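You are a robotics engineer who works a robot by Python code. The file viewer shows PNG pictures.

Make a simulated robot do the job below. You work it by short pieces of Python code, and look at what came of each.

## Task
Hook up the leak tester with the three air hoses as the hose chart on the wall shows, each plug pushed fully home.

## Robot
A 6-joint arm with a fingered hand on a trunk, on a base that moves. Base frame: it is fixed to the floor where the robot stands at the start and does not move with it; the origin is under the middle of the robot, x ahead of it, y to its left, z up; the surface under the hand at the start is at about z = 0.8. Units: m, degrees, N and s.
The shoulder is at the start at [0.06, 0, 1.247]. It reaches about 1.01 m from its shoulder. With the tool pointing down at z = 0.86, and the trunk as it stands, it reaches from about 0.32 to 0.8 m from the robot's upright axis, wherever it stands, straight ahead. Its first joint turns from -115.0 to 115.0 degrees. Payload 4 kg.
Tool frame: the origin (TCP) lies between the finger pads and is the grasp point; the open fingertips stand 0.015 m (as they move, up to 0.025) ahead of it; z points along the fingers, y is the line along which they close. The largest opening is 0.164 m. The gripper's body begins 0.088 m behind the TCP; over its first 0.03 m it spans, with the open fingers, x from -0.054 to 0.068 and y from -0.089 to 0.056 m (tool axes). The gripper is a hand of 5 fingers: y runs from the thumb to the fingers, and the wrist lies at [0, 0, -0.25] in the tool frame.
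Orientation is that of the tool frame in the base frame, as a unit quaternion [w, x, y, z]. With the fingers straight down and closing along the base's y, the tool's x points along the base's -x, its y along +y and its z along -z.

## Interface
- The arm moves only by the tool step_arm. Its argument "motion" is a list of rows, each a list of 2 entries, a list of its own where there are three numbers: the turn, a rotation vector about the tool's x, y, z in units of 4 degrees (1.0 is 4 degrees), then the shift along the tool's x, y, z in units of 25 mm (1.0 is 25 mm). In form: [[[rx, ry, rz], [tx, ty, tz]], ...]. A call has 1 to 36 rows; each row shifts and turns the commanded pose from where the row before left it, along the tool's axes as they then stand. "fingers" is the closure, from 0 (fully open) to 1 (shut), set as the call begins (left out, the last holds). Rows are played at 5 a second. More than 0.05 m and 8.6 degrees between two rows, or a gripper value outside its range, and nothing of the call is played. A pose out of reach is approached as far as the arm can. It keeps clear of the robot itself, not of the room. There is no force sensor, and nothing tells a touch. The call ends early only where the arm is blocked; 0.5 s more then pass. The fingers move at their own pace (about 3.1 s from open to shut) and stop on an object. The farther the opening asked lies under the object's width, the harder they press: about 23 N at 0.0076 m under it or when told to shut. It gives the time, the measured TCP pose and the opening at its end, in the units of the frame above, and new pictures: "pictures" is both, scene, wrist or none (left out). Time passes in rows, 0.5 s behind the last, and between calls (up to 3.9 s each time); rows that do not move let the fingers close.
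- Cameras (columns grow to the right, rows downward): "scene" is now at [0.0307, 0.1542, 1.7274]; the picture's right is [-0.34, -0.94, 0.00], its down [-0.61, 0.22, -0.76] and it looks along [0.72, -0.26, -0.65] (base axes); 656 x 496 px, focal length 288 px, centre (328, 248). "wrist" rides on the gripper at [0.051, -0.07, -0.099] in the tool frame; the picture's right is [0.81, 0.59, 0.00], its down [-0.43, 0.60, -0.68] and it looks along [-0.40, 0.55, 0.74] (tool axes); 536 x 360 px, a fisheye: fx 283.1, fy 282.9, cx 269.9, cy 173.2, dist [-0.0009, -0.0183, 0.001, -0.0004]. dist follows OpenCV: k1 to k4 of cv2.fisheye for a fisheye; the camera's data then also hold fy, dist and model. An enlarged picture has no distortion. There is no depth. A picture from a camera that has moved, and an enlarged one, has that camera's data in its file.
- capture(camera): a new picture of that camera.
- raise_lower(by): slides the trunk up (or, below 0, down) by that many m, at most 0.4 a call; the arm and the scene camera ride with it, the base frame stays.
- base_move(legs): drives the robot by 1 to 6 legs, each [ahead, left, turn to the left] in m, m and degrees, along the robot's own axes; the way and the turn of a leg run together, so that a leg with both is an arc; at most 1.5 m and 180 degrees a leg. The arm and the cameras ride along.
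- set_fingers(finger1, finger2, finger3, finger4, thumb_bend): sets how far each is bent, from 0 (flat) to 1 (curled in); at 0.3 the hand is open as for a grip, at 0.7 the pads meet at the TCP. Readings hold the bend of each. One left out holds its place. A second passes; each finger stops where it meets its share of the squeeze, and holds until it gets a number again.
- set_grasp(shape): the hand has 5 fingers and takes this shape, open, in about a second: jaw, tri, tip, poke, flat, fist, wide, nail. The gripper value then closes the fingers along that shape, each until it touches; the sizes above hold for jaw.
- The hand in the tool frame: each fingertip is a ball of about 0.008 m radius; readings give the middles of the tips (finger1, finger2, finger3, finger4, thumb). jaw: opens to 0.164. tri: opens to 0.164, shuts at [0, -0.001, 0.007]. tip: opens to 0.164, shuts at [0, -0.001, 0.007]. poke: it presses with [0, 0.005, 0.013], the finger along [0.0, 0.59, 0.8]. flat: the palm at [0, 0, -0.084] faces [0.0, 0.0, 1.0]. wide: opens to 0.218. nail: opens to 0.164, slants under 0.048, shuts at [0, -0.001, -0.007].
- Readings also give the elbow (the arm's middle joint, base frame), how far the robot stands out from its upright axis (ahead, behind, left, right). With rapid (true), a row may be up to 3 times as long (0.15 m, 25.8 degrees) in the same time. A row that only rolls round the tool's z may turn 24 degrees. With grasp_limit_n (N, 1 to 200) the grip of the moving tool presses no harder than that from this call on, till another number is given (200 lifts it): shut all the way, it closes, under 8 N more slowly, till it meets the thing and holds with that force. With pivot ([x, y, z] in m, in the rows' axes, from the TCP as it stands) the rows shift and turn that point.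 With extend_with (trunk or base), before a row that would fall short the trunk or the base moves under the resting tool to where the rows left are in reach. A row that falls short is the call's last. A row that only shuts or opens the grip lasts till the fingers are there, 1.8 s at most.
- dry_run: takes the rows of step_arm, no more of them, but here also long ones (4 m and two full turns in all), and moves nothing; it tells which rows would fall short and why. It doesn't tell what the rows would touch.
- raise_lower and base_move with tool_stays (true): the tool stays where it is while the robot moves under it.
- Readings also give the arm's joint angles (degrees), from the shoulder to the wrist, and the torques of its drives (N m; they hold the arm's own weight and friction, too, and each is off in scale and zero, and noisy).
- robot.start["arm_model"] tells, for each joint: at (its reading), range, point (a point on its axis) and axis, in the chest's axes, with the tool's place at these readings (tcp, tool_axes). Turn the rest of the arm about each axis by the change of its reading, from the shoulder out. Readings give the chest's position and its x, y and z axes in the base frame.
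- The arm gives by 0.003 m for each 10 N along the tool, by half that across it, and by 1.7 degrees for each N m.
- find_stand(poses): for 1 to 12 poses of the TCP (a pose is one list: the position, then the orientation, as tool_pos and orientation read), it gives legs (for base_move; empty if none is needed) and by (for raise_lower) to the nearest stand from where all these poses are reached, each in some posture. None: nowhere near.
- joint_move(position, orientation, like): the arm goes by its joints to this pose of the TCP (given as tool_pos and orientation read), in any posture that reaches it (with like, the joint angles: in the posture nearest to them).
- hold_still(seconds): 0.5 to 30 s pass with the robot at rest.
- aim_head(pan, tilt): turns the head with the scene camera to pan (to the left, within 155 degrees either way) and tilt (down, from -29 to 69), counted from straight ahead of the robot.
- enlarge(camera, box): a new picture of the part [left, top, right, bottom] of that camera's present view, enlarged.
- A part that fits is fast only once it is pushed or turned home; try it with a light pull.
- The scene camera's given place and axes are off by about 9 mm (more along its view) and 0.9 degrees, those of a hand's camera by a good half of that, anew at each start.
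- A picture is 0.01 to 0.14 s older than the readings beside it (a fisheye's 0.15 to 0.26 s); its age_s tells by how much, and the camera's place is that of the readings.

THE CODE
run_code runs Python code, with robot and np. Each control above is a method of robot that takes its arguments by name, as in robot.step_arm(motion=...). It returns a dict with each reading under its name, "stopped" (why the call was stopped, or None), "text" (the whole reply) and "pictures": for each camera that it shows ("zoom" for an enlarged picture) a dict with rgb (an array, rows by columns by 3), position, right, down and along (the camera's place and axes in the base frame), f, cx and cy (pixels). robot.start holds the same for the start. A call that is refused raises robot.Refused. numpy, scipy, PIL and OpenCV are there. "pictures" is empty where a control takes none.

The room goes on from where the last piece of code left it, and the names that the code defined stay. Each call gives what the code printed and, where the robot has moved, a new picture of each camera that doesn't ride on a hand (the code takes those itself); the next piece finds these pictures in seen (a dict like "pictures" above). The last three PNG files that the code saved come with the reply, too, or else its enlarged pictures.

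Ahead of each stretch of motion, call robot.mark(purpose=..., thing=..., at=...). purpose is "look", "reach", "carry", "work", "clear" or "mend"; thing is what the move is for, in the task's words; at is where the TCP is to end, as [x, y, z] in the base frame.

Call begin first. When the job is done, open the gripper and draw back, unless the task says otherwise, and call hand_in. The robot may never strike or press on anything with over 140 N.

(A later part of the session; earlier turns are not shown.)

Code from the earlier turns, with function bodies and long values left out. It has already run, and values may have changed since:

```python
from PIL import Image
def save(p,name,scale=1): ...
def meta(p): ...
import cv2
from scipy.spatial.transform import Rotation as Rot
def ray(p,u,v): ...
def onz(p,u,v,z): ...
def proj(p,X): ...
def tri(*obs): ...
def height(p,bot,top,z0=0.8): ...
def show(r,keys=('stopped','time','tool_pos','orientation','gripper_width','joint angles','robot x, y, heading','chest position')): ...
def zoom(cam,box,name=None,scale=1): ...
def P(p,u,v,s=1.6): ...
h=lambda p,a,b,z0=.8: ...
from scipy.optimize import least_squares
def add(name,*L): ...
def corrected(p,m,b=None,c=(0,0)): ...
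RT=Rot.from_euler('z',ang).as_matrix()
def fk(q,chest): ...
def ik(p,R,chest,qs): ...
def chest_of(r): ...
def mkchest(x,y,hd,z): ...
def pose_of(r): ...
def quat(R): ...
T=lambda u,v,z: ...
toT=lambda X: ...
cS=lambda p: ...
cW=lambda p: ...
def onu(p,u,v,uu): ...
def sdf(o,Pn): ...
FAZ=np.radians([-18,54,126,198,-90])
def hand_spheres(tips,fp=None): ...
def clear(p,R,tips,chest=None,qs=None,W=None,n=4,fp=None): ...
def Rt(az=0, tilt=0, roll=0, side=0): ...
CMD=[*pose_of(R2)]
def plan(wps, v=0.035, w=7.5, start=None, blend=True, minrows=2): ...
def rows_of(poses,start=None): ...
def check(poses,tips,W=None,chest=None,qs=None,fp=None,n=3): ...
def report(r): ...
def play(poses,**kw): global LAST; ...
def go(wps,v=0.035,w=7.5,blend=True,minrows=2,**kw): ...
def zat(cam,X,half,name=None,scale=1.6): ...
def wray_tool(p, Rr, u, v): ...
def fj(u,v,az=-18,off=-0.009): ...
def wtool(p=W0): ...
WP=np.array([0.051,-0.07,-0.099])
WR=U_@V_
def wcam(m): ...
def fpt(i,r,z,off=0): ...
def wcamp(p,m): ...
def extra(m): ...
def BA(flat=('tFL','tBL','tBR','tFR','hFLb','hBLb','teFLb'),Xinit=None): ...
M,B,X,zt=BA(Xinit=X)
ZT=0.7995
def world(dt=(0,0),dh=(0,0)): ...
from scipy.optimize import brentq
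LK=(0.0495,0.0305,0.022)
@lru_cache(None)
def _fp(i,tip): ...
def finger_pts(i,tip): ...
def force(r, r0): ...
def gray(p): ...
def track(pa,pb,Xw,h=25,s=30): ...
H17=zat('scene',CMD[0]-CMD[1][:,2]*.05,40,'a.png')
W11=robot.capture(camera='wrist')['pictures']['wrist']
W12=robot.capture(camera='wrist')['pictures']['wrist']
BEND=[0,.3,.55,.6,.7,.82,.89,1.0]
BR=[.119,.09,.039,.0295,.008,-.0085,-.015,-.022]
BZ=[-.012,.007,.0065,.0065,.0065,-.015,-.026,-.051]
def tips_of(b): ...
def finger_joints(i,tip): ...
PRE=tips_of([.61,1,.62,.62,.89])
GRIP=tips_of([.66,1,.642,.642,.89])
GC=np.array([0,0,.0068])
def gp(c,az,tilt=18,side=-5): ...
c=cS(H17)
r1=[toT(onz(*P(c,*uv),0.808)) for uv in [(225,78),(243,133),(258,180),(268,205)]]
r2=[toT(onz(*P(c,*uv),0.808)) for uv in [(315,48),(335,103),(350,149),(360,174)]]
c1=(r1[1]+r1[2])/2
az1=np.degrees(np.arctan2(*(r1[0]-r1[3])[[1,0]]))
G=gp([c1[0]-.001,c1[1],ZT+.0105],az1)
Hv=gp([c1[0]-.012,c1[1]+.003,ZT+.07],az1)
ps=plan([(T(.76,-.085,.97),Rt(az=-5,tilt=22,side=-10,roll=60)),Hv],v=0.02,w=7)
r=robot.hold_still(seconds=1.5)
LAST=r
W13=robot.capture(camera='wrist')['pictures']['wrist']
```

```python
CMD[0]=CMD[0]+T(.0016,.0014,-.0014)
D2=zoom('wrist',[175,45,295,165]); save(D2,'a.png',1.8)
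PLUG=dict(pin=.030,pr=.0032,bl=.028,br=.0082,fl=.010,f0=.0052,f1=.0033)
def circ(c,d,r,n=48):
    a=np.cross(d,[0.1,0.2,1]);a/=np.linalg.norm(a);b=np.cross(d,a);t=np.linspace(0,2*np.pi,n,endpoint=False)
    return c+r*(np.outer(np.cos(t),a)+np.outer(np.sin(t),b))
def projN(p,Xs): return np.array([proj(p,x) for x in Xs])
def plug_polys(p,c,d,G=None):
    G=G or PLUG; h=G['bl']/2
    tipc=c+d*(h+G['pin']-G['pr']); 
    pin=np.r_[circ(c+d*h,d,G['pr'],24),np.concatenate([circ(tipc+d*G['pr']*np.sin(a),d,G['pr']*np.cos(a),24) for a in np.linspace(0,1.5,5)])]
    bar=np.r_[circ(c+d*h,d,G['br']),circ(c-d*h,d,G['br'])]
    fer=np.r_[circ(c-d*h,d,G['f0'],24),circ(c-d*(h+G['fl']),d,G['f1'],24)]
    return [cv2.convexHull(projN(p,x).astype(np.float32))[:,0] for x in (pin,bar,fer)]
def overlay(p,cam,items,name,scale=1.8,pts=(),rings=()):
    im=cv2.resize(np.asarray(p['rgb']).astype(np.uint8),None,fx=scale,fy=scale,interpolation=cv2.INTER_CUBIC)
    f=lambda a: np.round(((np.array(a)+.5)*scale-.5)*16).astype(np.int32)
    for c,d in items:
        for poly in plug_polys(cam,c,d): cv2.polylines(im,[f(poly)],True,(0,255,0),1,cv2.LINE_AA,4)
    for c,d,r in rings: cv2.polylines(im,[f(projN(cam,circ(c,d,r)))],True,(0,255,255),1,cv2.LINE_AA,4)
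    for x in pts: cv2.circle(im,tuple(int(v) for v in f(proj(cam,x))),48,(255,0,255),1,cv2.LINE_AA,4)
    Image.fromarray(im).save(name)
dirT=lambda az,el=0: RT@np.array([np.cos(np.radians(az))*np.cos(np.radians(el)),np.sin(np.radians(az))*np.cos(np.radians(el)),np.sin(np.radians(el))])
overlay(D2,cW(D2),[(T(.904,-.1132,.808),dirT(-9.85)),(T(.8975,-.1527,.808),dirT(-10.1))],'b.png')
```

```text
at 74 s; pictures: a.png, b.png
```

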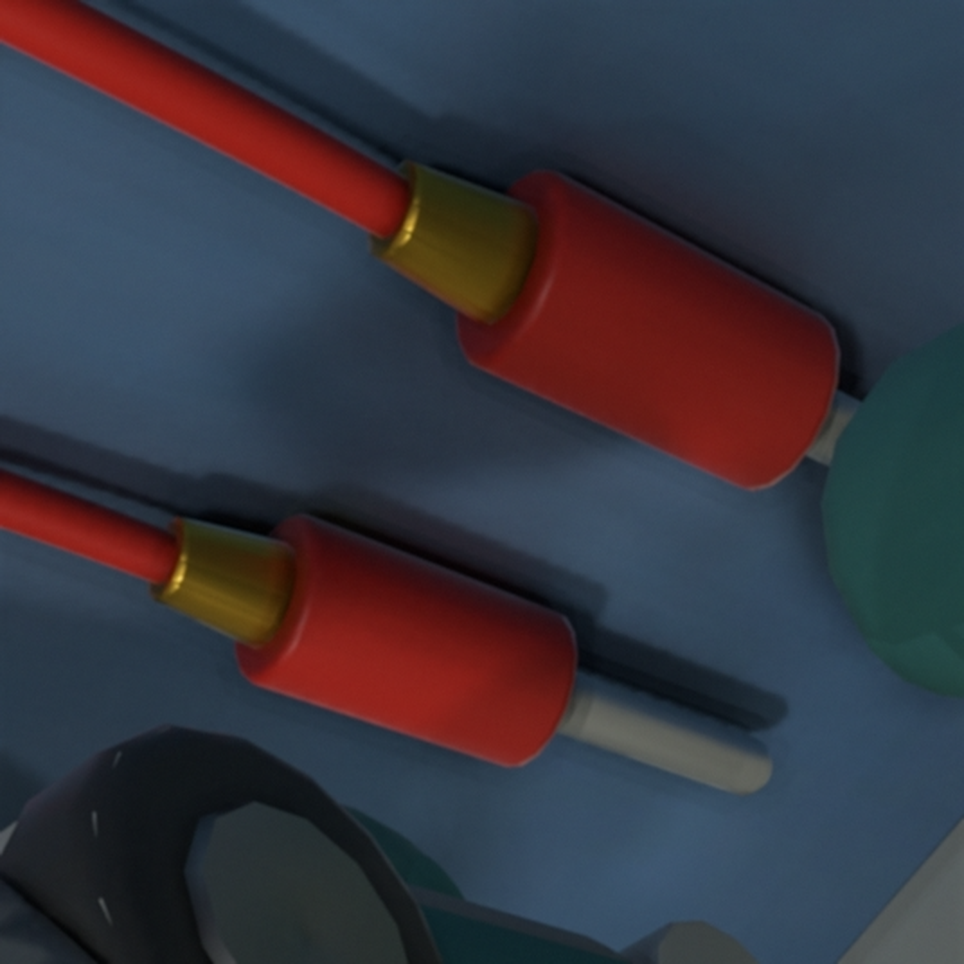

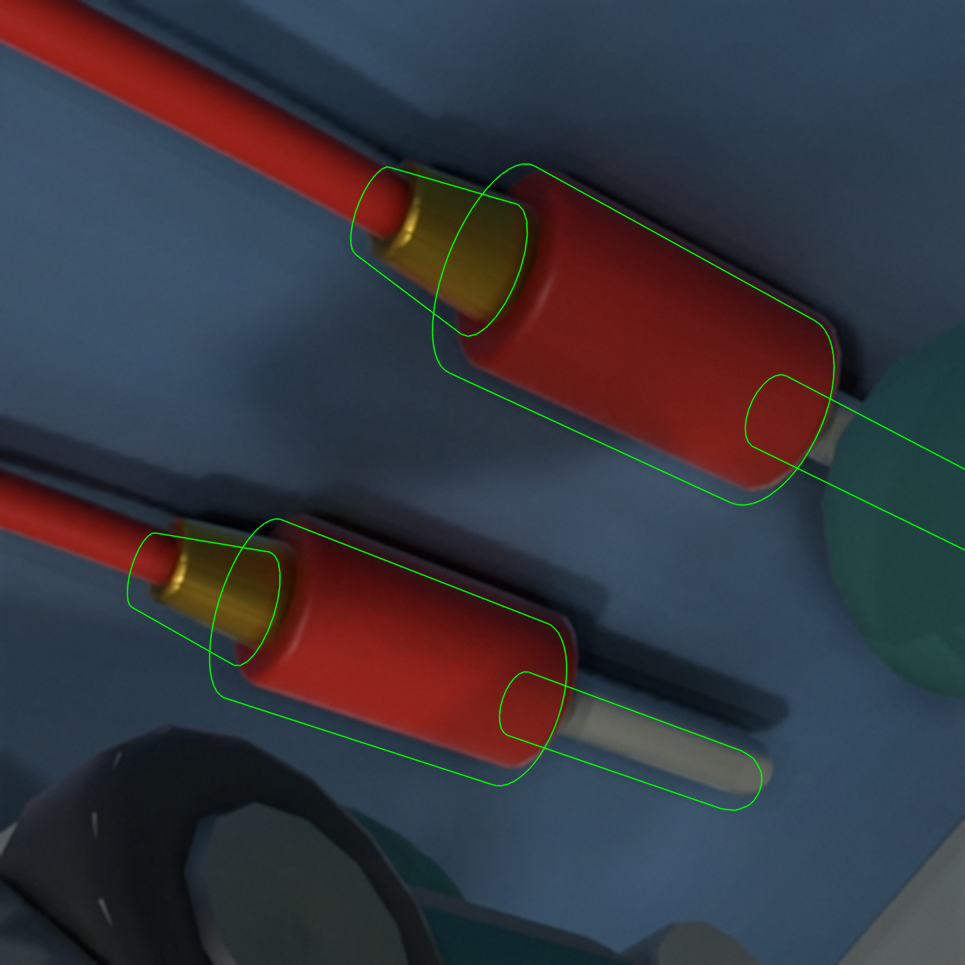

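```python
def pdist(poly,pt): return cv2.pointPolygonTest(poly.reshape(-1,1,2).astype(np.float32),(float(pt[0]),float(pt[1])),True)
def segd(poly,pt):
    a=poly.astype(float);b=np.roll(a,-1,0);d=b-a;t=np.clip(((pt-a)*d).sum(1)/np.maximum((d*d).sum(1),1e-9),0,1);e=np.linalg.norm(a+t[:,None]*d-pt,axis=1).min()
    return e*(1 if cv2.pointPolygonTest(poly.reshape(-1,1,2).astype(np.float32),(float(pt[0]),float(pt[1])),False)>0 else -1)
def projN(p,Xs):
    if p.get('model')=='fisheye': return np.array([proj(p,x) for x in Xs])
    c=(np.array(Xs)-p['position'])@np.array([p['right'],p['down'],p['along']]).T
    return np.c_[p['cx']+p['f']*c[:,0]/c[:,2],p['cy']+p['f']*c[:,1]/c[:,2]]
def plug_res(cam,c,d,pts,G=None,s=1.8):
    polys=plug_polys(cam,c,d,G); r=[]
    for k,poly in zip(('pin','bar','fer'),polys):
        r+=[segd(poly,(np.array(pt)+.5)/s-.5) for pt in pts.get(k,[])]
    return r
pR2=dict(bar=[(305,514),(430,562),(560,614),(576,650),(552,738),(510,766),(380,727),(250,680),(236,655),(280,524)],pin=[(590,692),(680,716),(755,742),(773,768),(745,794),(650,764),(570,738)],fer=[(180,519),(152,595),(270,541),(240,641)])
pR1=dict(bar=[(548,171),(680,238),(820,312),(839,360),(805,455),(755,490),(610,425),(475,363),(457,330),(512,190)],pin=[(845,395),(815,459)],fer=[(408,162),(370,245),(520,200),(470,314)])
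cam=cW(D2); keys=list(PLUG)
def f(x):
    x=x/1000; G=dict(zip(keys,x[:7])); z=ZT+G['br']
    return plug_res(cam,T(x[7],x[8],z),dirT(x[9]*1000),pR1,G)+plug_res(cam,T(x[10],x[11],z),dirT(x[12]*1000),pR2,G)
s=least_squares(f,np.r_[np.array(list(PLUG.values()))*1000,905,-113,-10,898,-152,-10],diff_step=None,x_scale=1,loss='soft_l1',jac=lambda x:np.array([(np.array(f(x+e*.05))-np.array(f(x-e*.05)))/.1 for e in np.eye(13)]).T)
print(s.x.round(2),np.abs(s.fun).max()); PLUG=dict(zip(keys,s.x[:7]/1000))
cR1=np.array([s.x[7],s.x[8]])/1000; azR1=s.x[9]; cR2=s.x[10:12]/1000; azR2=s.x[12]
overlay(D2,cam,[(T(*cR1,ZT+PLUG['br']),dirT(azR1)),(T(*cR2,ZT+PLUG['br']),dirT(azR2))],'b.png')
```

```text
[  30.16    2.87   26.83    7.75   10.51    4.8     3.4   905.37 -112.69
   -9.47  898.9  -151.47  -10.15] 5.839495059051766
at 74 s; pictures: b.png
```

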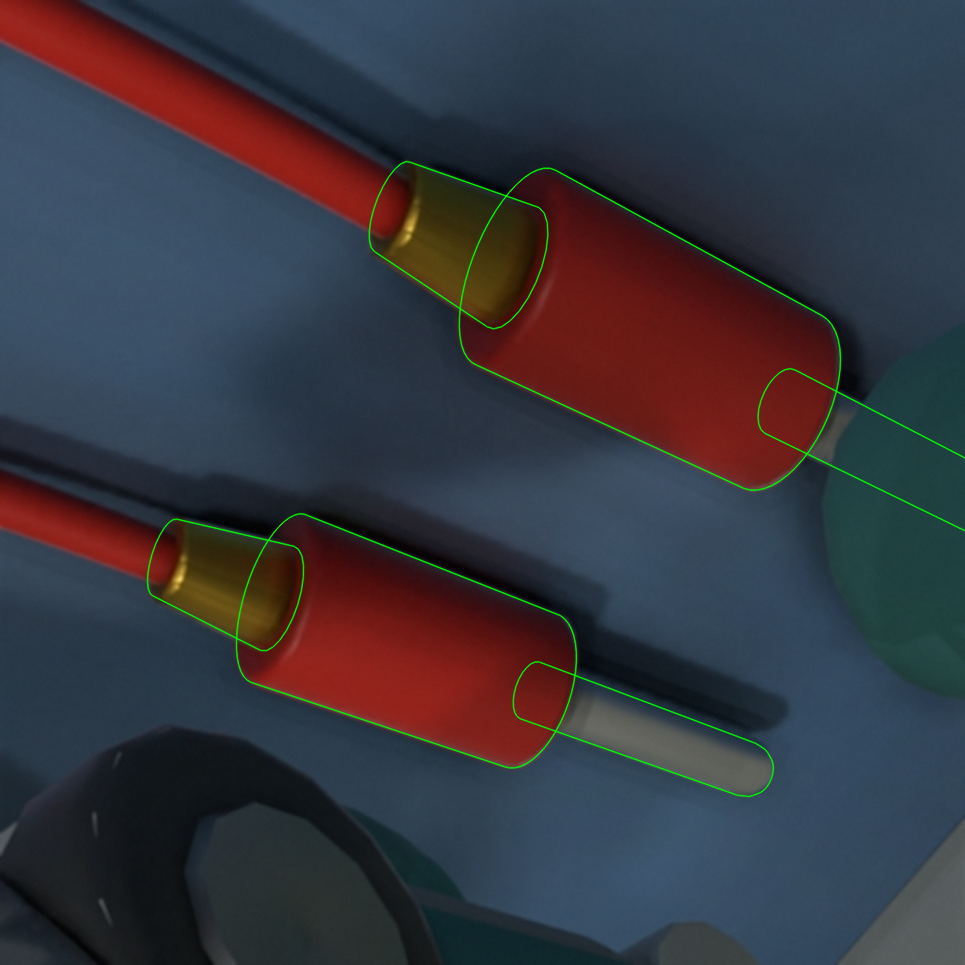

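```python
G=gp([*cR1,ZT+.0103],azR1)
r=go([(G[0]+[0,0,.02],G[1]),G],v=0.014,pictures='wrist'); print(r['fingertips'])
p,R=pose_of(r); print([toT(p+R@np.array(t)) for t in r['fingertips']])
D3=zoom('wrist',[205,75,365,235]); overlay(D3,cW(D3),[(T(*cR1,ZT+PLUG['br']),dirT(azR1))],'a.png')
```

```text
t 76.3 stop None T [ 0.9035 -0.1124  0.8181] err(mm,T) [ 0.1 -0.6  1.9] rot [-0.1  0.2  0.1] w 0.0264 q [-45.2, 90.6, 0.0, 45.9, -20.4, 29.1, 50.7] tau [1.57, -25.95, 2.05, -7.99, 0.12, -0.07, -0.29]
[[0.0249, -0.0084, 0.0064], [-0.0133, -0.0152, -0.0464], [-0.0157, 0.0198, 0.0072], [-0.0226, -0.0075, 0.0056], [-0.0001, 0.0161, -0.0162]]
[array([ 0.9093, -0.0874,  0.8096]), array([ 0.8714, -0.1116,  0.8572]), array([ 0.9154, -0.1359,  0.8174]), array([ 0.8887, -0.1302,  0.8102]), array([ 0.9125, -0.1172,  0.8386])]
at 76 s; pictures: scene, a.png
```

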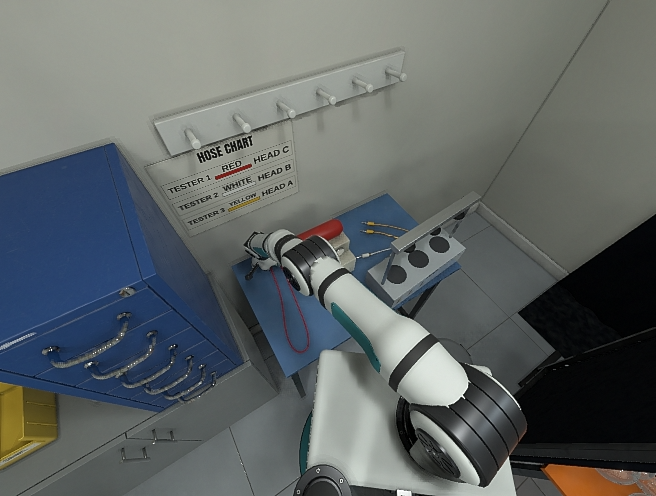

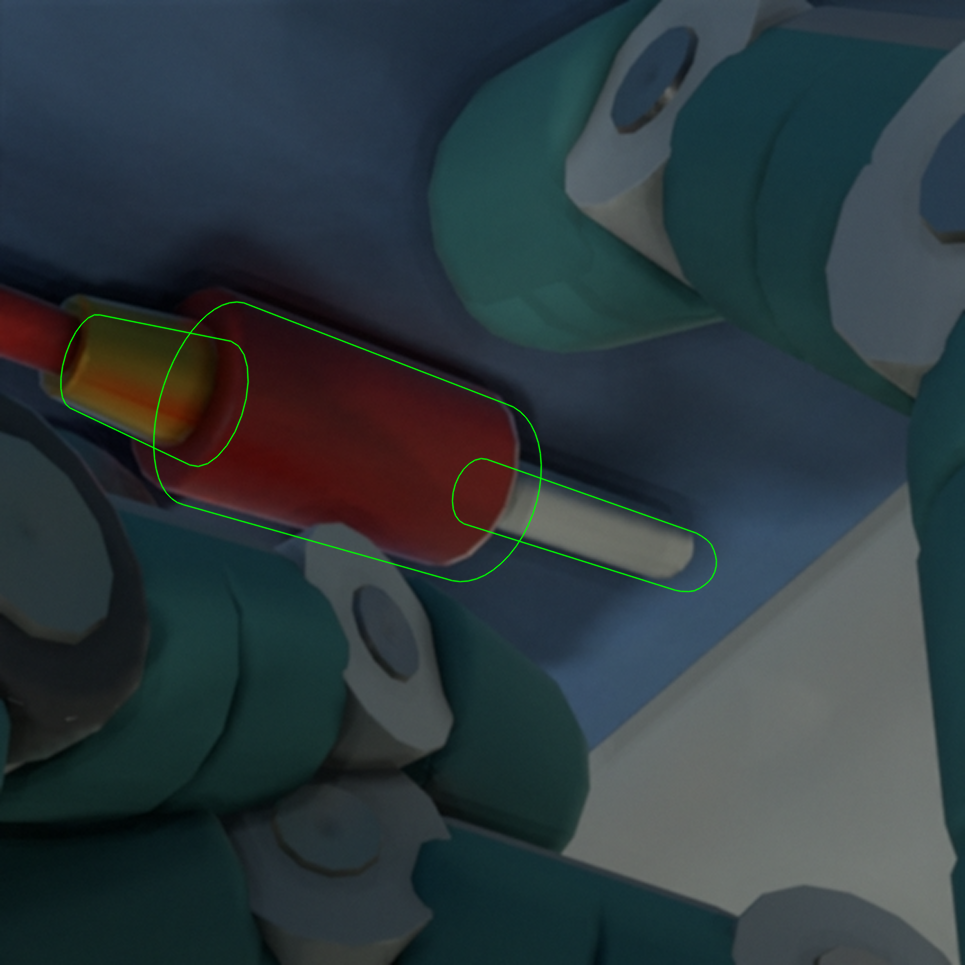

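```python
FWD=np.array([np.cos(np.radians(72)),np.sin(np.radians(72)),0]); LAT=np.array([np.cos(np.radians(-18)),np.sin(np.radians(-18)),0]); ZZ=np.array([0,0,1.])
def toolcam(p,full):
    # camera of an enlarged wrist picture in the tool frame; 'full' is a whole wrist picture taken at the same rest
    Rf=np.array([full['right'],full['down'],full['along']]).T; Rz=np.array([p['right'],p['down'],p['along']]).T
    q=dict(p); q.update(position=WP,right=WR[:,0],down=WR[:,1],along=WR[:,2]); 
    assert np.abs(Rf-Rz).max()<2e-3
    return corrected(q,M['wrist'])
def pdir(al,yaw): 
    al,yaw=np.radians([al,yaw]); return (FWD*np.cos(al)+ZZ*np.sin(al))*np.cos(yaw)+LAT*np.sin(yaw)
def fit_inhand(p,pts,s=1.8,prior=None):
    cam=wcamp(p,M['wrist'])
    def un(x): return GC+(x[0]*FWD+x[1]*LAT+x[2]*ZZ)/1000,pdir(x[3],x[4])
    def f(x):
        r=plug_res(cam,*un(x),pts,s=s)
        if prior: r+=[(x[k]-m)/sg for k,(m,sg) in prior.items()]
        return np.array(r)
    sol=least_squares(f,[0,0,0,18,0],loss='soft_l1',jac=lambda x:np.array([(f(x+e*.05)-f(x-e*.05))/.1 for e in np.eye(5)]).T)
    c,d=un(sol.x); J=sol.jac
    print('fwd,left,out(mm),alpha,yaw',sol.x.round(1),'sd',np.sqrt(np.diag(np.linalg.inv(J.T@J))).round(1),'maxres',np.abs(sol.fun).max().round(1))
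    return c,d,cam
c,d,cam=fit_inhand(D3,dict(bar=[(215,288),(360,342),(500,397),(519,440),(490,535),(445,565),(380,547),(170,487),(137,455)],pin=[(540,474),(620,503),(680,525),(694,548),(668,577),(590,555),(510,530)],fer=[(75,296),(42,380),(185,318),(150,437)]))
print('axial offset of barrel centre',((c-GC)@d*1000).round(1))
overlay(D3,cam,[(c,d)],'a.png')
```

```text
fwd,left,out(mm),alpha,yaw [-2.   1.4  3.9 17.8 -0.5] sd [0.2 0.3 0.5 0.5 0.3] maxres 1.5
axial offset of barrel centre -0.7
at 76 s; pictures: a.png
```

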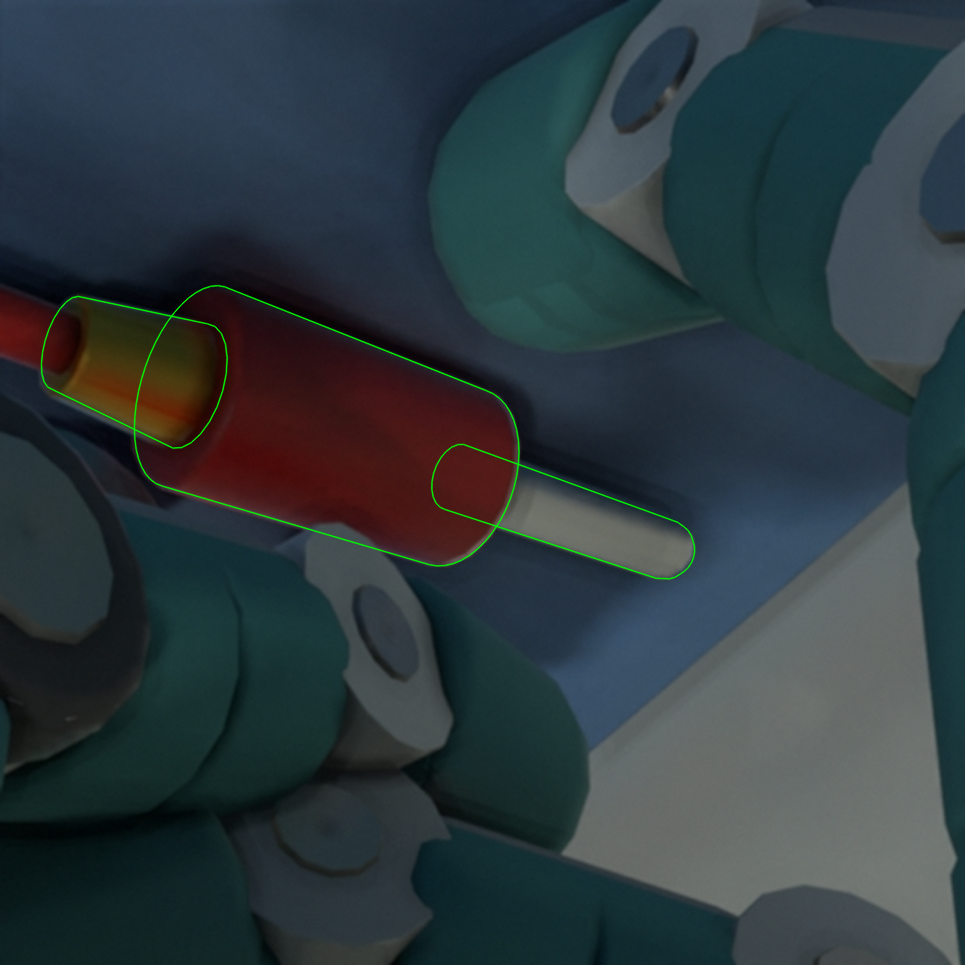

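```python
r=robot.set_fingers(finger1=.75,finger3=.75,finger4=.75); print(r['bend'],r['fingertips'])
r=robot.hold_still(seconds=0.6); LAST=r; print(r['bend'],r['fingertips']); report(r)
D4=zoom('wrist',[205,75,365,235]); overlay(D4,wcamp(D4,M['wrist']),[(c,d)],'a.png')
```

```text
[0.63, 0.99, 0.71, 0.64, 0.88] [[0.0211, -0.0061, 0.0076], [-0.0131, -0.0146, -0.0461], [-0.0053, 0.0064, 0.0038], [-0.0189, -0.0043, 0.0074], [-0.0002, 0.0172, -0.0181]]
[0.63, 1.0, 0.71, 0.64, 0.86] [[0.0211, -0.0061, 0.0076], [-0.0134, -0.0151, -0.0467], [-0.0049, 0.0046, 0.0038], [-0.0189, -0.0043, 0.0074], [0.0005, 0.0162, -0.0161]]
t 78.1 stop None T [ 0.9057 -0.1122  0.8182] err(mm,T) [ 2.3 -0.4  2. ] rot [-0.1 -0.  -0. ] w 0.0238 q [-45.1, 90.5, 0.0, 46.0, -20.4, 29.1, 50.7] tau [1.23, -25.11, 2.04, -7.24, 0.14, 0.0, -0.25]
at 78 s; pictures: scene, a.png
```

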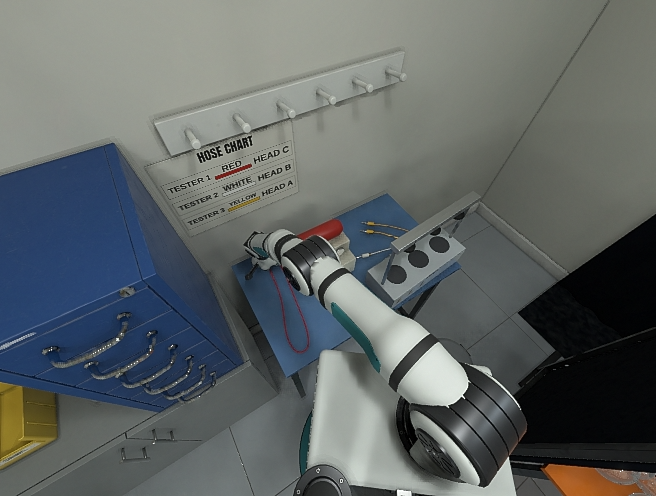

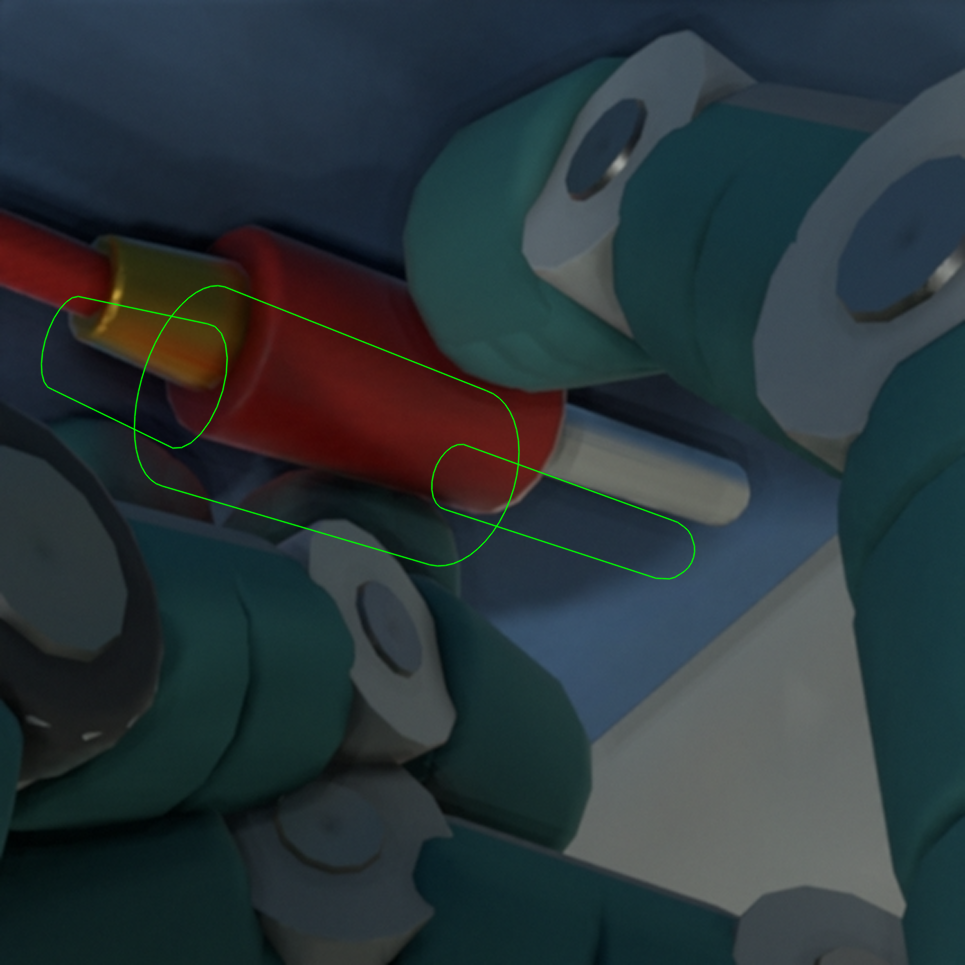

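```python
c,d,cam=fit_inhand(D4,dict(bar=[(250,226),(330,255),(400,282),(565,405),(540,478),(485,512),(300,463),(200,432),(168,395),(215,247)],pin=[(580,409),(660,436),(735,465),(750,490),(722,524),(640,500),(555,475)],fer=[(105,236),(72,322),(215,258),(180,380)]))
robot.mark(purpose='mend',thing='red hose plug',at=(CMD[0]+[0,.003,.002]).tolist())
r=robot.set_fingers(finger1=.625,finger3=.625,finger4=.625); print(r['bend'])
off=CMD[1]@((c-GC)@LAT*LAT+((c-GC)@d)*d); off[2]=0; print(toT(off))
r=go([(CMD[0]+off+[0,0,.0025],CMD[1])],v=0.01); print(r['bend'],r['fingertips'])
robot.mark(purpose='reach',thing='red hose plug',at=CMD[0].tolist())
r=robot.set_fingers(finger1=.67,finger3=.65,finger4=.65); print(r['bend'],r['fingertips']); report(r); LAST=r
D4=zoom('wrist',[205,75,365,235]); save(D4,'a.png',1.8)
```

```text
fwd,left,out(mm),alpha,yaw [-2.6  7.8  3.8 17.7  2.1] sd [0.2 0.3 0.5 0.5 0.3] maxres 1.5
[0.63, 1.0, 0.63, 0.64, 0.88]
[0.0002 0.0078 0.    ]
t 80.2 stop None T [ 0.9051 -0.1034  0.8198] err(mm,T) [1.4 0.6 1.1] rot [-0.1  0.3  0.2] w 0.0266 q [-45.8, 90.5, 0.0, 45.8, -20.7, 29.5, 51.5] tau [1.7, -28.41, 2.03, -8.01, 0.1, -0.02, -0.27]
[0.62, 1.0, 0.63, 0.62, 0.88] [[0.0237, -0.0075, 0.0079], [-0.0134, -0.0151, -0.0467], [-0.0148, 0.0205, 0.0033], [-0.0228, -0.0075, 0.0073], [-0.0005, 0.017, -0.0171]]
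[0.66, 1.0, 0.66, 0.65, 0.87] [[0.0151, -0.0048, 0.0075], [-0.0138, -0.0152, -0.0475], [-0.0095, 0.0139, 0.0056], [-0.0167, -0.0055, 0.0081], [-0.0009, 0.0175, -0.018]]
t 82.3 stop None T [ 0.904  -0.1029  0.8192] err(mm,T) [0.4 1.1 0.5] rot [-0.1  0.2  0.2] w 0.0217 q [-45.9, 90.4, 0.0, 45.9, -20.7, 29.4, 51.6] tau [1.41, -29.26, 1.98, -9.11, 0.01, -0.07, -0.29]
at 83 s; pictures: scene, a.png
```

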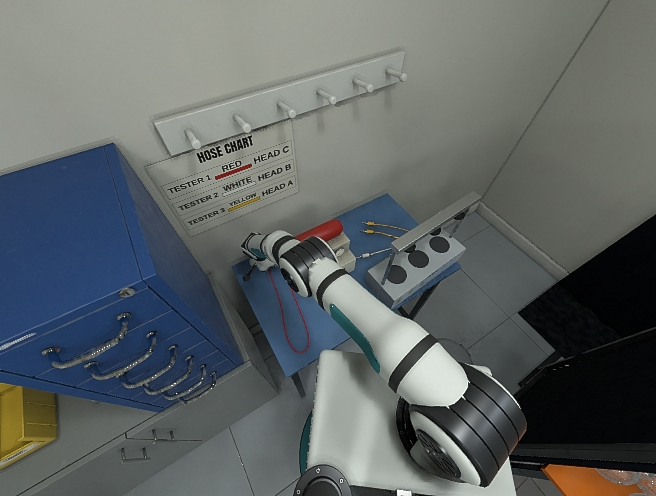

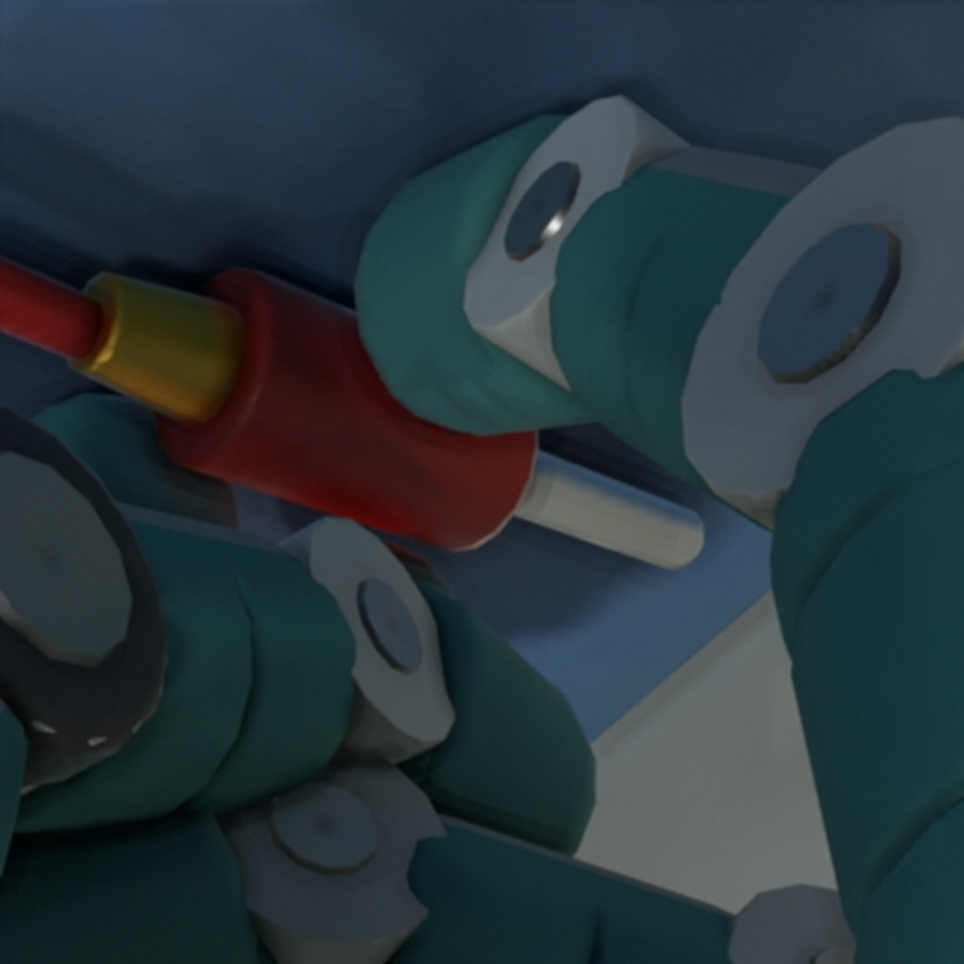

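```python
r=robot.set_fingers(finger1=.72,finger3=.69,finger4=.69); print(r['bend'],r['fingertips']); report(r); LAST=r
D5=zoom('wrist',[205,75,365,235]); save(D5,'a.png',1.8)
```

```text
[0.65, 1.0, 0.67, 0.65, 0.86] [[0.0141, -0.0047, 0.01], [-0.0143, -0.0157, -0.0477], [-0.0074, 0.0104, 0.0086], [-0.0142, -0.0054, 0.0087], [-0.0009, 0.0175, -0.018]]
t 83.8 stop None T [ 0.9045 -0.104   0.8224] err(mm,T) [0.9 0.  3.7] rot [-0.2  0.1  0.1] w 0.023 q [-45.9, 90.3, 0.0, 46.0, -20.7, 29.5, 51.6] tau [0.33, -25.2, 1.96, -7.94, 0.28, -0.21, -0.23]
at 84 s; pictures: scene, a.png
```

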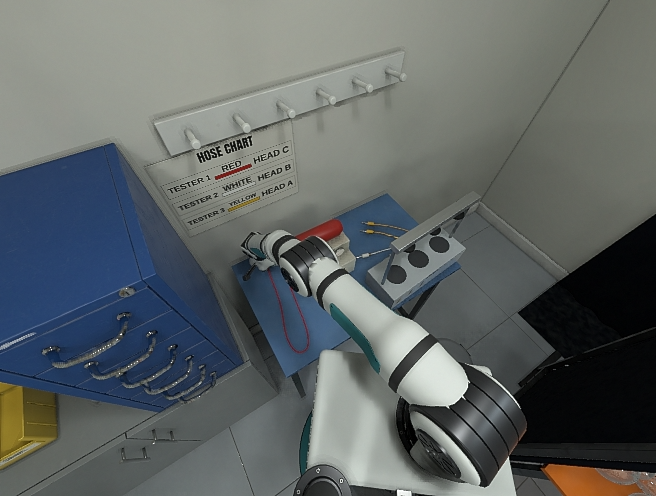

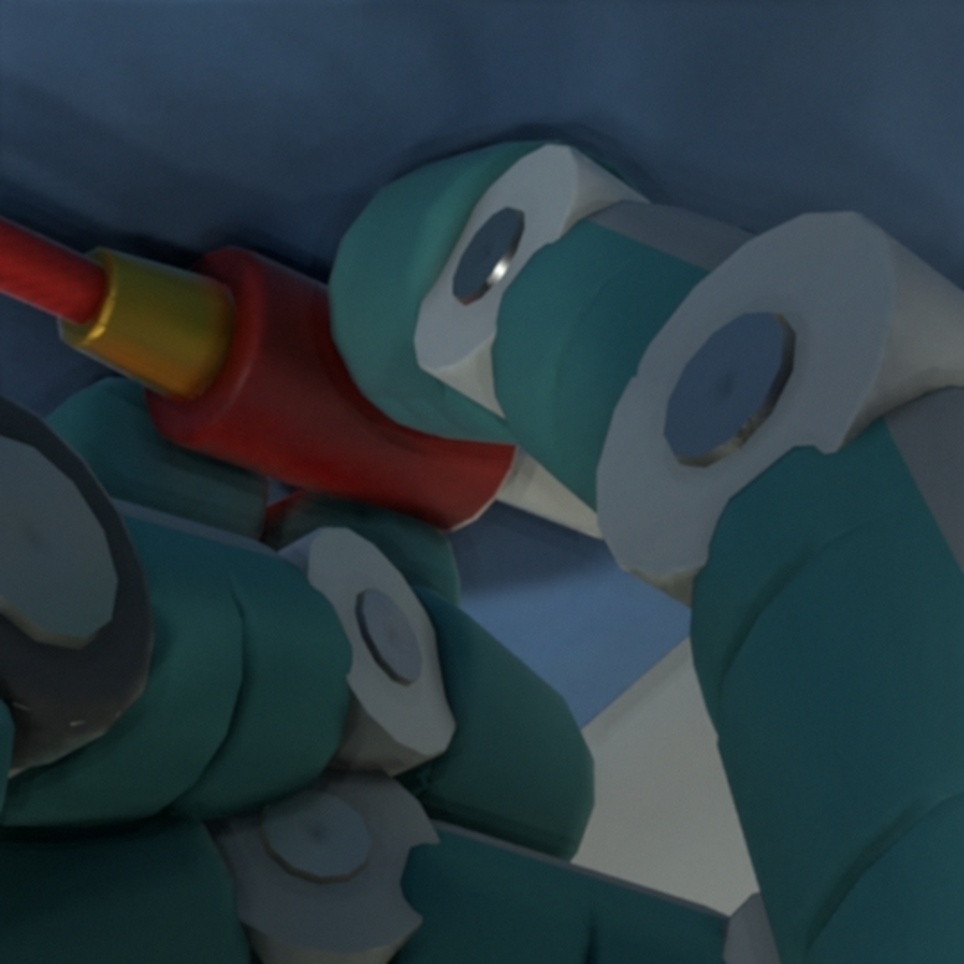

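```python
PORT={'1':np.array([.699,-.2234,.838]),'2':np.array([.699,-.2834,.838]),'3':np.array([.699,-.3434,.838])}
cH=GC+(-2*FWD+3*LAT+5*ZZ)/1000; dH=pdir(18,0)
TIPL=PLUG['bl']/2+PLUG['pin']
def ppose(tipT,az=0,side=-5,c=None,d=None,el=0):
    # tool pose that puts the pin's tip at tipT (table frame) with the plug along az
    c=cH if c is None else c; d=dH if d is None else d
    R0=Rt(az=az,tilt=18,side=side,roll=108); a=R0@d; b=dirT(az,el)
    ax=np.cross(a,b); n=np.linalg.norm(ax); R=(Rot.from_rotvec(ax/n*np.arctan2(n,a@b)).as_matrix() if n>1e-9 else np.eye(3))@R0
    return (T(*tipT)-R@(c+d*TIPL),R)
pre=ppose(PORT['1']+[-.025,0,0.0])
robot.mark(purpose='carry',thing='red hose plug to tester port 1',at=pre[0].tolist())
ps=plan([(CMD[0]+[0,0,.035],CMD[1]),gp([.84,-.09,.89],-8),gp([.68,-.09,.90],-4),gp([.61,-.16,.875],0),pre],v=0.03); check(ps[2:],GRIP,n=5)
r=play(ps,pictures='wrist'); print(r['fingertips']); W14=r['pictures']['wrist']; save(W14,'a.png',2); R14=r
D6=zoom('wrist',[205,75,365,235]); save(D6,'b.png',1.8)
H20=zat('scene',T(.66,-.2,.86),55,'c.png')
```

```text
16 rows, ikerr 0.0559 qend [ -32.   63.    0.  116. -164.   18.  172.] qmin [ -51.   56.    0.   60. -164.   10.   55.] qmax [-32.  80.   0. 122. -23.  26. 172.] [('f4/tlow', (30, 0)), ('palm/tup', (33, 0)), ('f4/tup', (34, 0)), ('f4/table', (34, 15)), ('f1/table', (35, 15))]
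t 87.2 stop None T [ 0.6291 -0.1392  0.8894] err(mm,T) [ 0.4 86.2 39.3] rot [-0.8  0.5 -1.3] w 0.0178 q [-45.4, 56.4, 0.0, 120.2, -148.1, 15.5, 174.0] tau [1.03, -20.59, 2.0, -3.1, 0.19, 0.45, -0.28]
[[0.0068, -0.0026, 0.0069], [-0.0132, -0.0164, -0.0477], [-0.0058, 0.009, 0.0068], [-0.0075, -0.0045, 0.0069], [0.0, 0.0171, -0.019]]
at 87 s; pictures: scene, a.png, b.png, c.png
```

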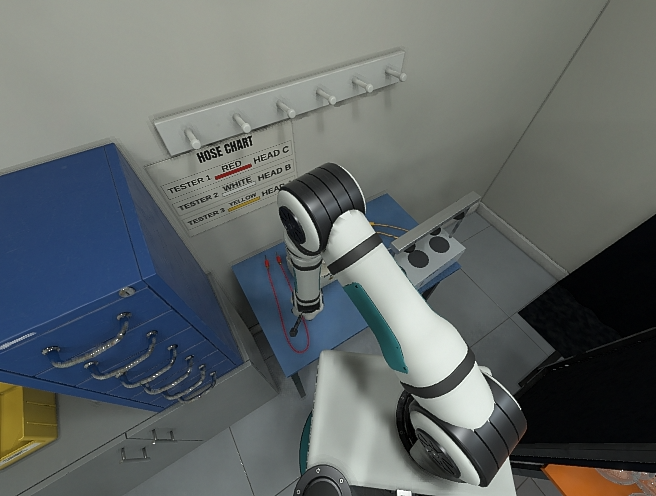

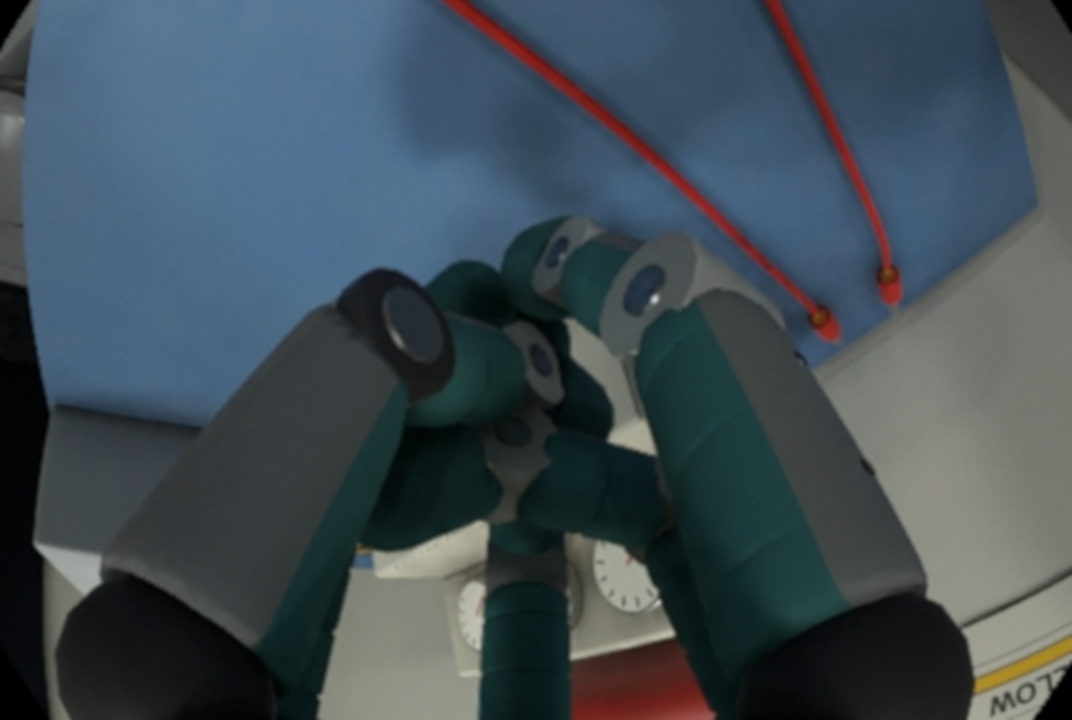

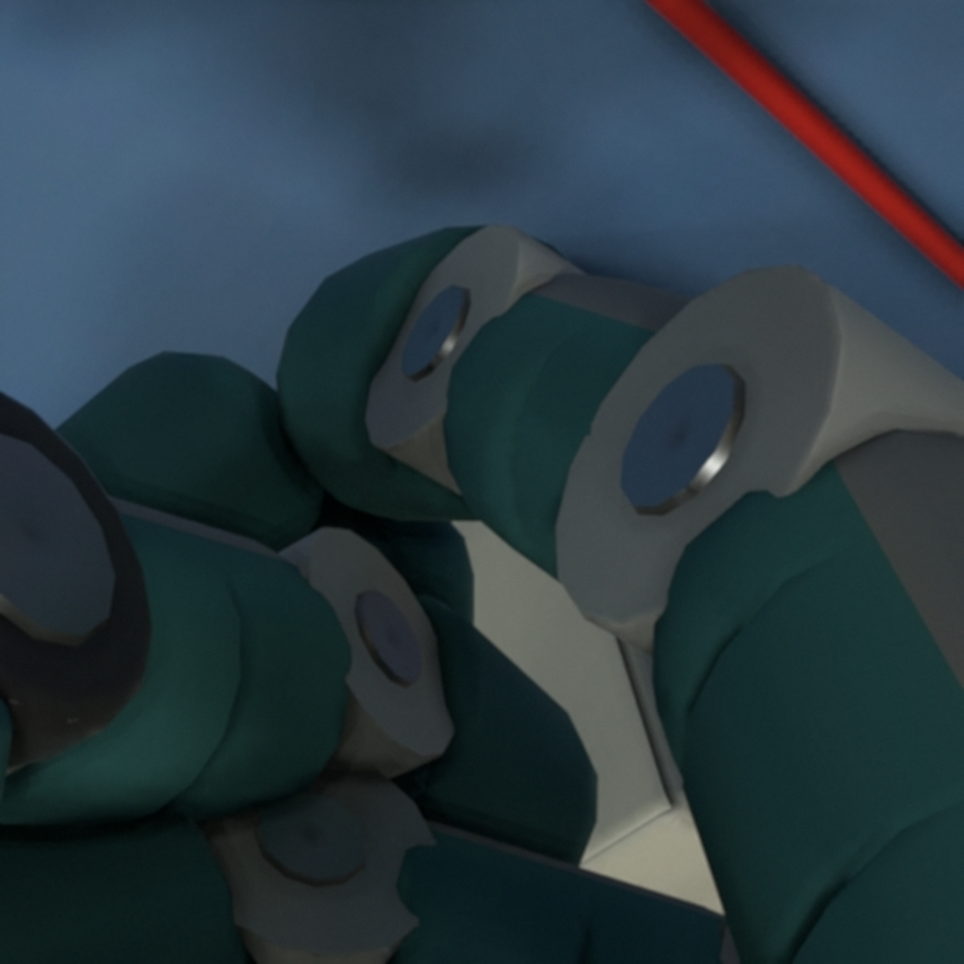

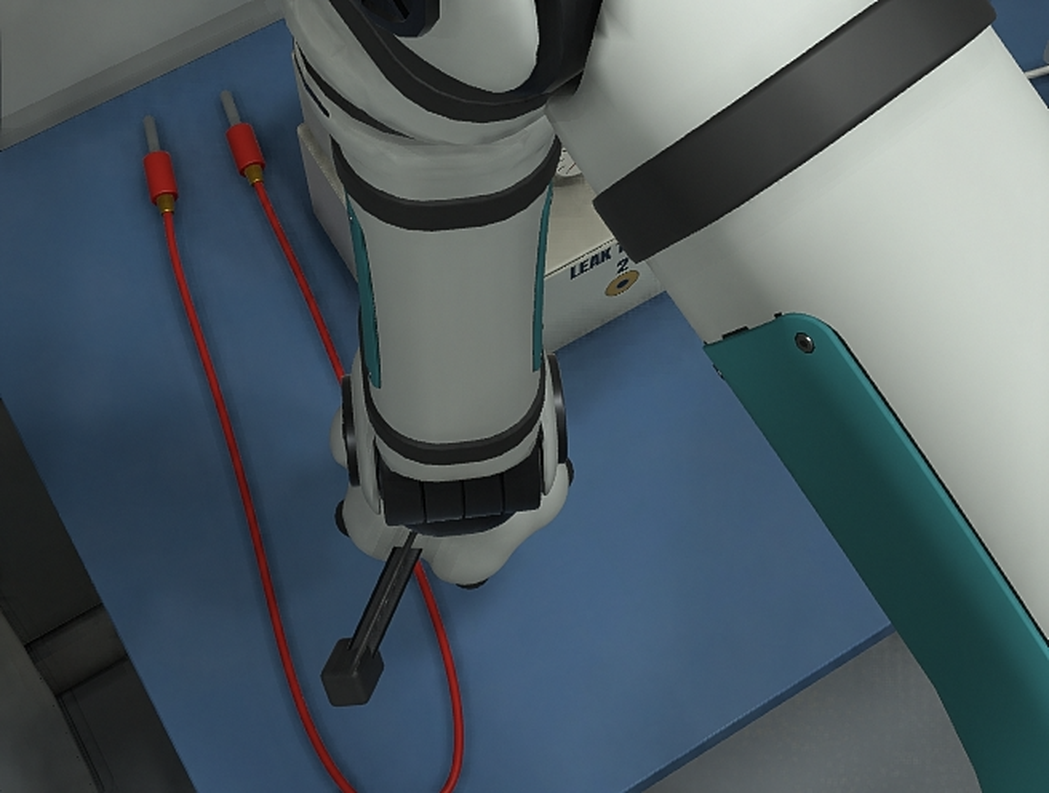

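```python
print(R14['text'][-700:])
CMD[:]=pose_of(R14)
c=cS(H20)
r1=[toT(onz(*P(c,*uv),0.8075)) for uv in [(150,118),(168,212)]]; r2=[toT(onz(*P(c,*uv),0.8075)) for uv in [(226,93),(258,183)]]
def from_ends(tip,end):
    d=(tip-end)[:2]; d/=np.linalg.norm(d); return ((tip+end)[:2]/2-d*(PLUG['pin']-PLUG['fl'])/2),np.degrees(np.arctan2(d[1],d[0]))
cR1,azR1=from_ends(*r1); print(cR1,azR1,from_ends(*r2))
AL=12; SIDE=-3
def gp(c,az,tilt=AL,side=SIDE,lat=.0055,back=.002):
    # c: table-frame place of the barrel centre (z = height of the fingertip centres)
    R=Rt(az=az,tilt=tilt,side=side,roll=108); return (T(*c)-dirT(az)*back-R@(GC+LAT*lat),R)
PRE=tips_of([.61,1,.66,.66,.88]); GRIP=tips_of([.645,1,.675,.675,.88])
G=gp([*cR1,ZT+.0102],azR1)
print([toT(G[0]+G[1]@np.array(t))[2]-ZT for t in PRE],[toT(G[0]+G[1]@np.array(t))[2]-ZT for t in GRIP])
print(clear(*G,PRE,chest_of(LAST),[-45,90,0,40,-20,30,50],n=4))
Hv=(G[0]+[0,0,.045],G[1])
ps=plan([gp([.72,-.07,.90],-3,tilt=14,side=-8),gp([.86,-.075,.885],azR1,side=-5),Hv],v=0.03); check(ps,PRE,n=4)
print(robot.dry_run(motion=rows_of(ps))['text'][:200])
```

```text
0068], [-0.0075, -0.0045, 0.0069], [0.0, 0.0171, -0.019]]
joint angles: [-45.4, 56.4, 0.0, 120.2, -148.1, 15.5, 174.0]
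joint torques: [1.03, -20.59, 2.0, -3.1, 0.19, 0.45, -0.28]
elbow: [0.5023, -0.0599, 1.5276]
out of reach, approached as far as the arm can: row 14 (row 14: joint 6 at its end (1 is at the shoulder); short by 0.02 m and 1.0 degrees)
joints allow a turn about the tool's z of: [0.0, -340.0]
trunk travel left (down, up): [-0.894, 0.096]
robot x, y, heading: [0.143, -0.1124, -29.9]
stands out: [0.444, 0.346, 0.346, 0.315]
chest position: [0.1481, -0.1082, 1.3666]
chest axes: [[0.8675, -0.4975, -0.001], [0.4975, 0.8675, -0.0024], [0.0021, 0.0015, 1.0]]
head pan, tilt: [4.9, 54.9]
[ 0.9069 -0.1038] -16.058529449583208 (array([ 0.8984, -0.1535]), np.float64(-10.138943245522492))
[np.float64(0.009349501481124345), np.float64(0.06295887145590762), np.float64(0.013509608220021896), np.float64(0.00945788205889364), np.float64(0.043998322052111405)] [np.float64(0.009743329551852531), np.float64(0.06295887145590762), np.float64(0.012979480712041136), np.float64(0.009714912193662162), np.float64(0.043998322052111405)]
(array([-44.6862,  96.6256,   0.    ,  32.6711, -11.143 ,  41.231 ,
        48.5411]), np.float64(2.6528879237279253e-06), [('f1/table', 1), ('f4/table', 1), ('f3/table', 5), ('f4/tlow', 30)])
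13 rows, ikerr 0.0 qend [-45.  87.   0.  44. -12.  39.  49.] qmin [ -52.   57.    0.   44. -143.   10.   49.] qmax [-45.  87.   0. 119. -12.  39. 170.] [('f4/tlow', (30, 12)), ('palm/tup', (31, 12)), ('f4/tup', (35, 12)), ('f3/tlow', (37, 1))]
every row is in reach
fingertips at the last pose, as now bent (base frame): [[0.912, 0.023, 0.854], [0.88, 0.015, 0.903], [0.916, 0.007, 0.856], [0.903, 0.011, 0.853], [0.92, 0.011, 0.883]]
at 87 s; pictures: scene
```

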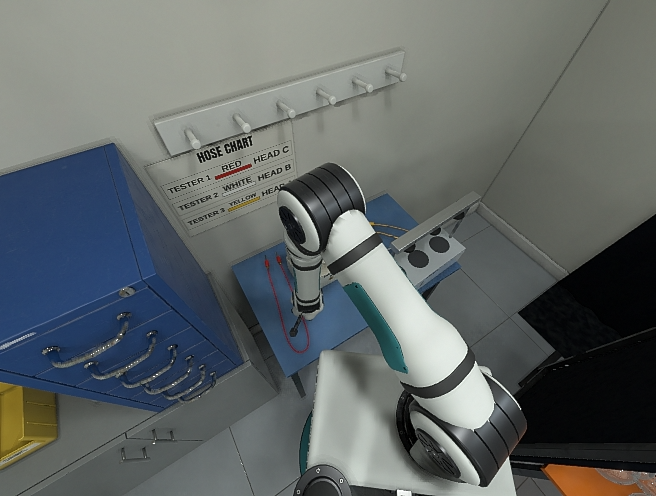

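```python
robot.mark(purpose='mend',thing='red hose plug (slipped out, take it again)',at=G[0].tolist())
r=robot.set_fingers(finger1=.61,finger3=.66,finger4=.66)
r=play(ps); print(r['bend'],r['fingertips'])
D7=zoom('wrist',[190,50,330,190]); overlay(D7,cW(D7),[(T(*cR1,ZT+PLUG['br']),dirT(azR1))],'a.png')
```

```text
t 91.7 stop None T [ 0.9026 -0.1092  0.8609] err(mm,T) [ 0.3 -1.3 -0.7] rot [-0.2  0.2  0.1] w 0.0281 q [-44.6, 86.8, 0.0, 44.8, -11.8, 39.2, 49.1] tau [0.99, -30.32, 2.07, -9.3, -0.07, -0.1, -0.2]
[0.61, 1.0, 0.66, 0.66, 0.88] [[0.0245, -0.0073, 0.0066], [-0.0139, -0.0161, -0.0475], [-0.0095, 0.0126, 0.0066], [-0.0149, -0.0047, 0.0075], [0.0001, 0.0171, -0.0181]]
at 92 s; pictures: scene, a.png
```

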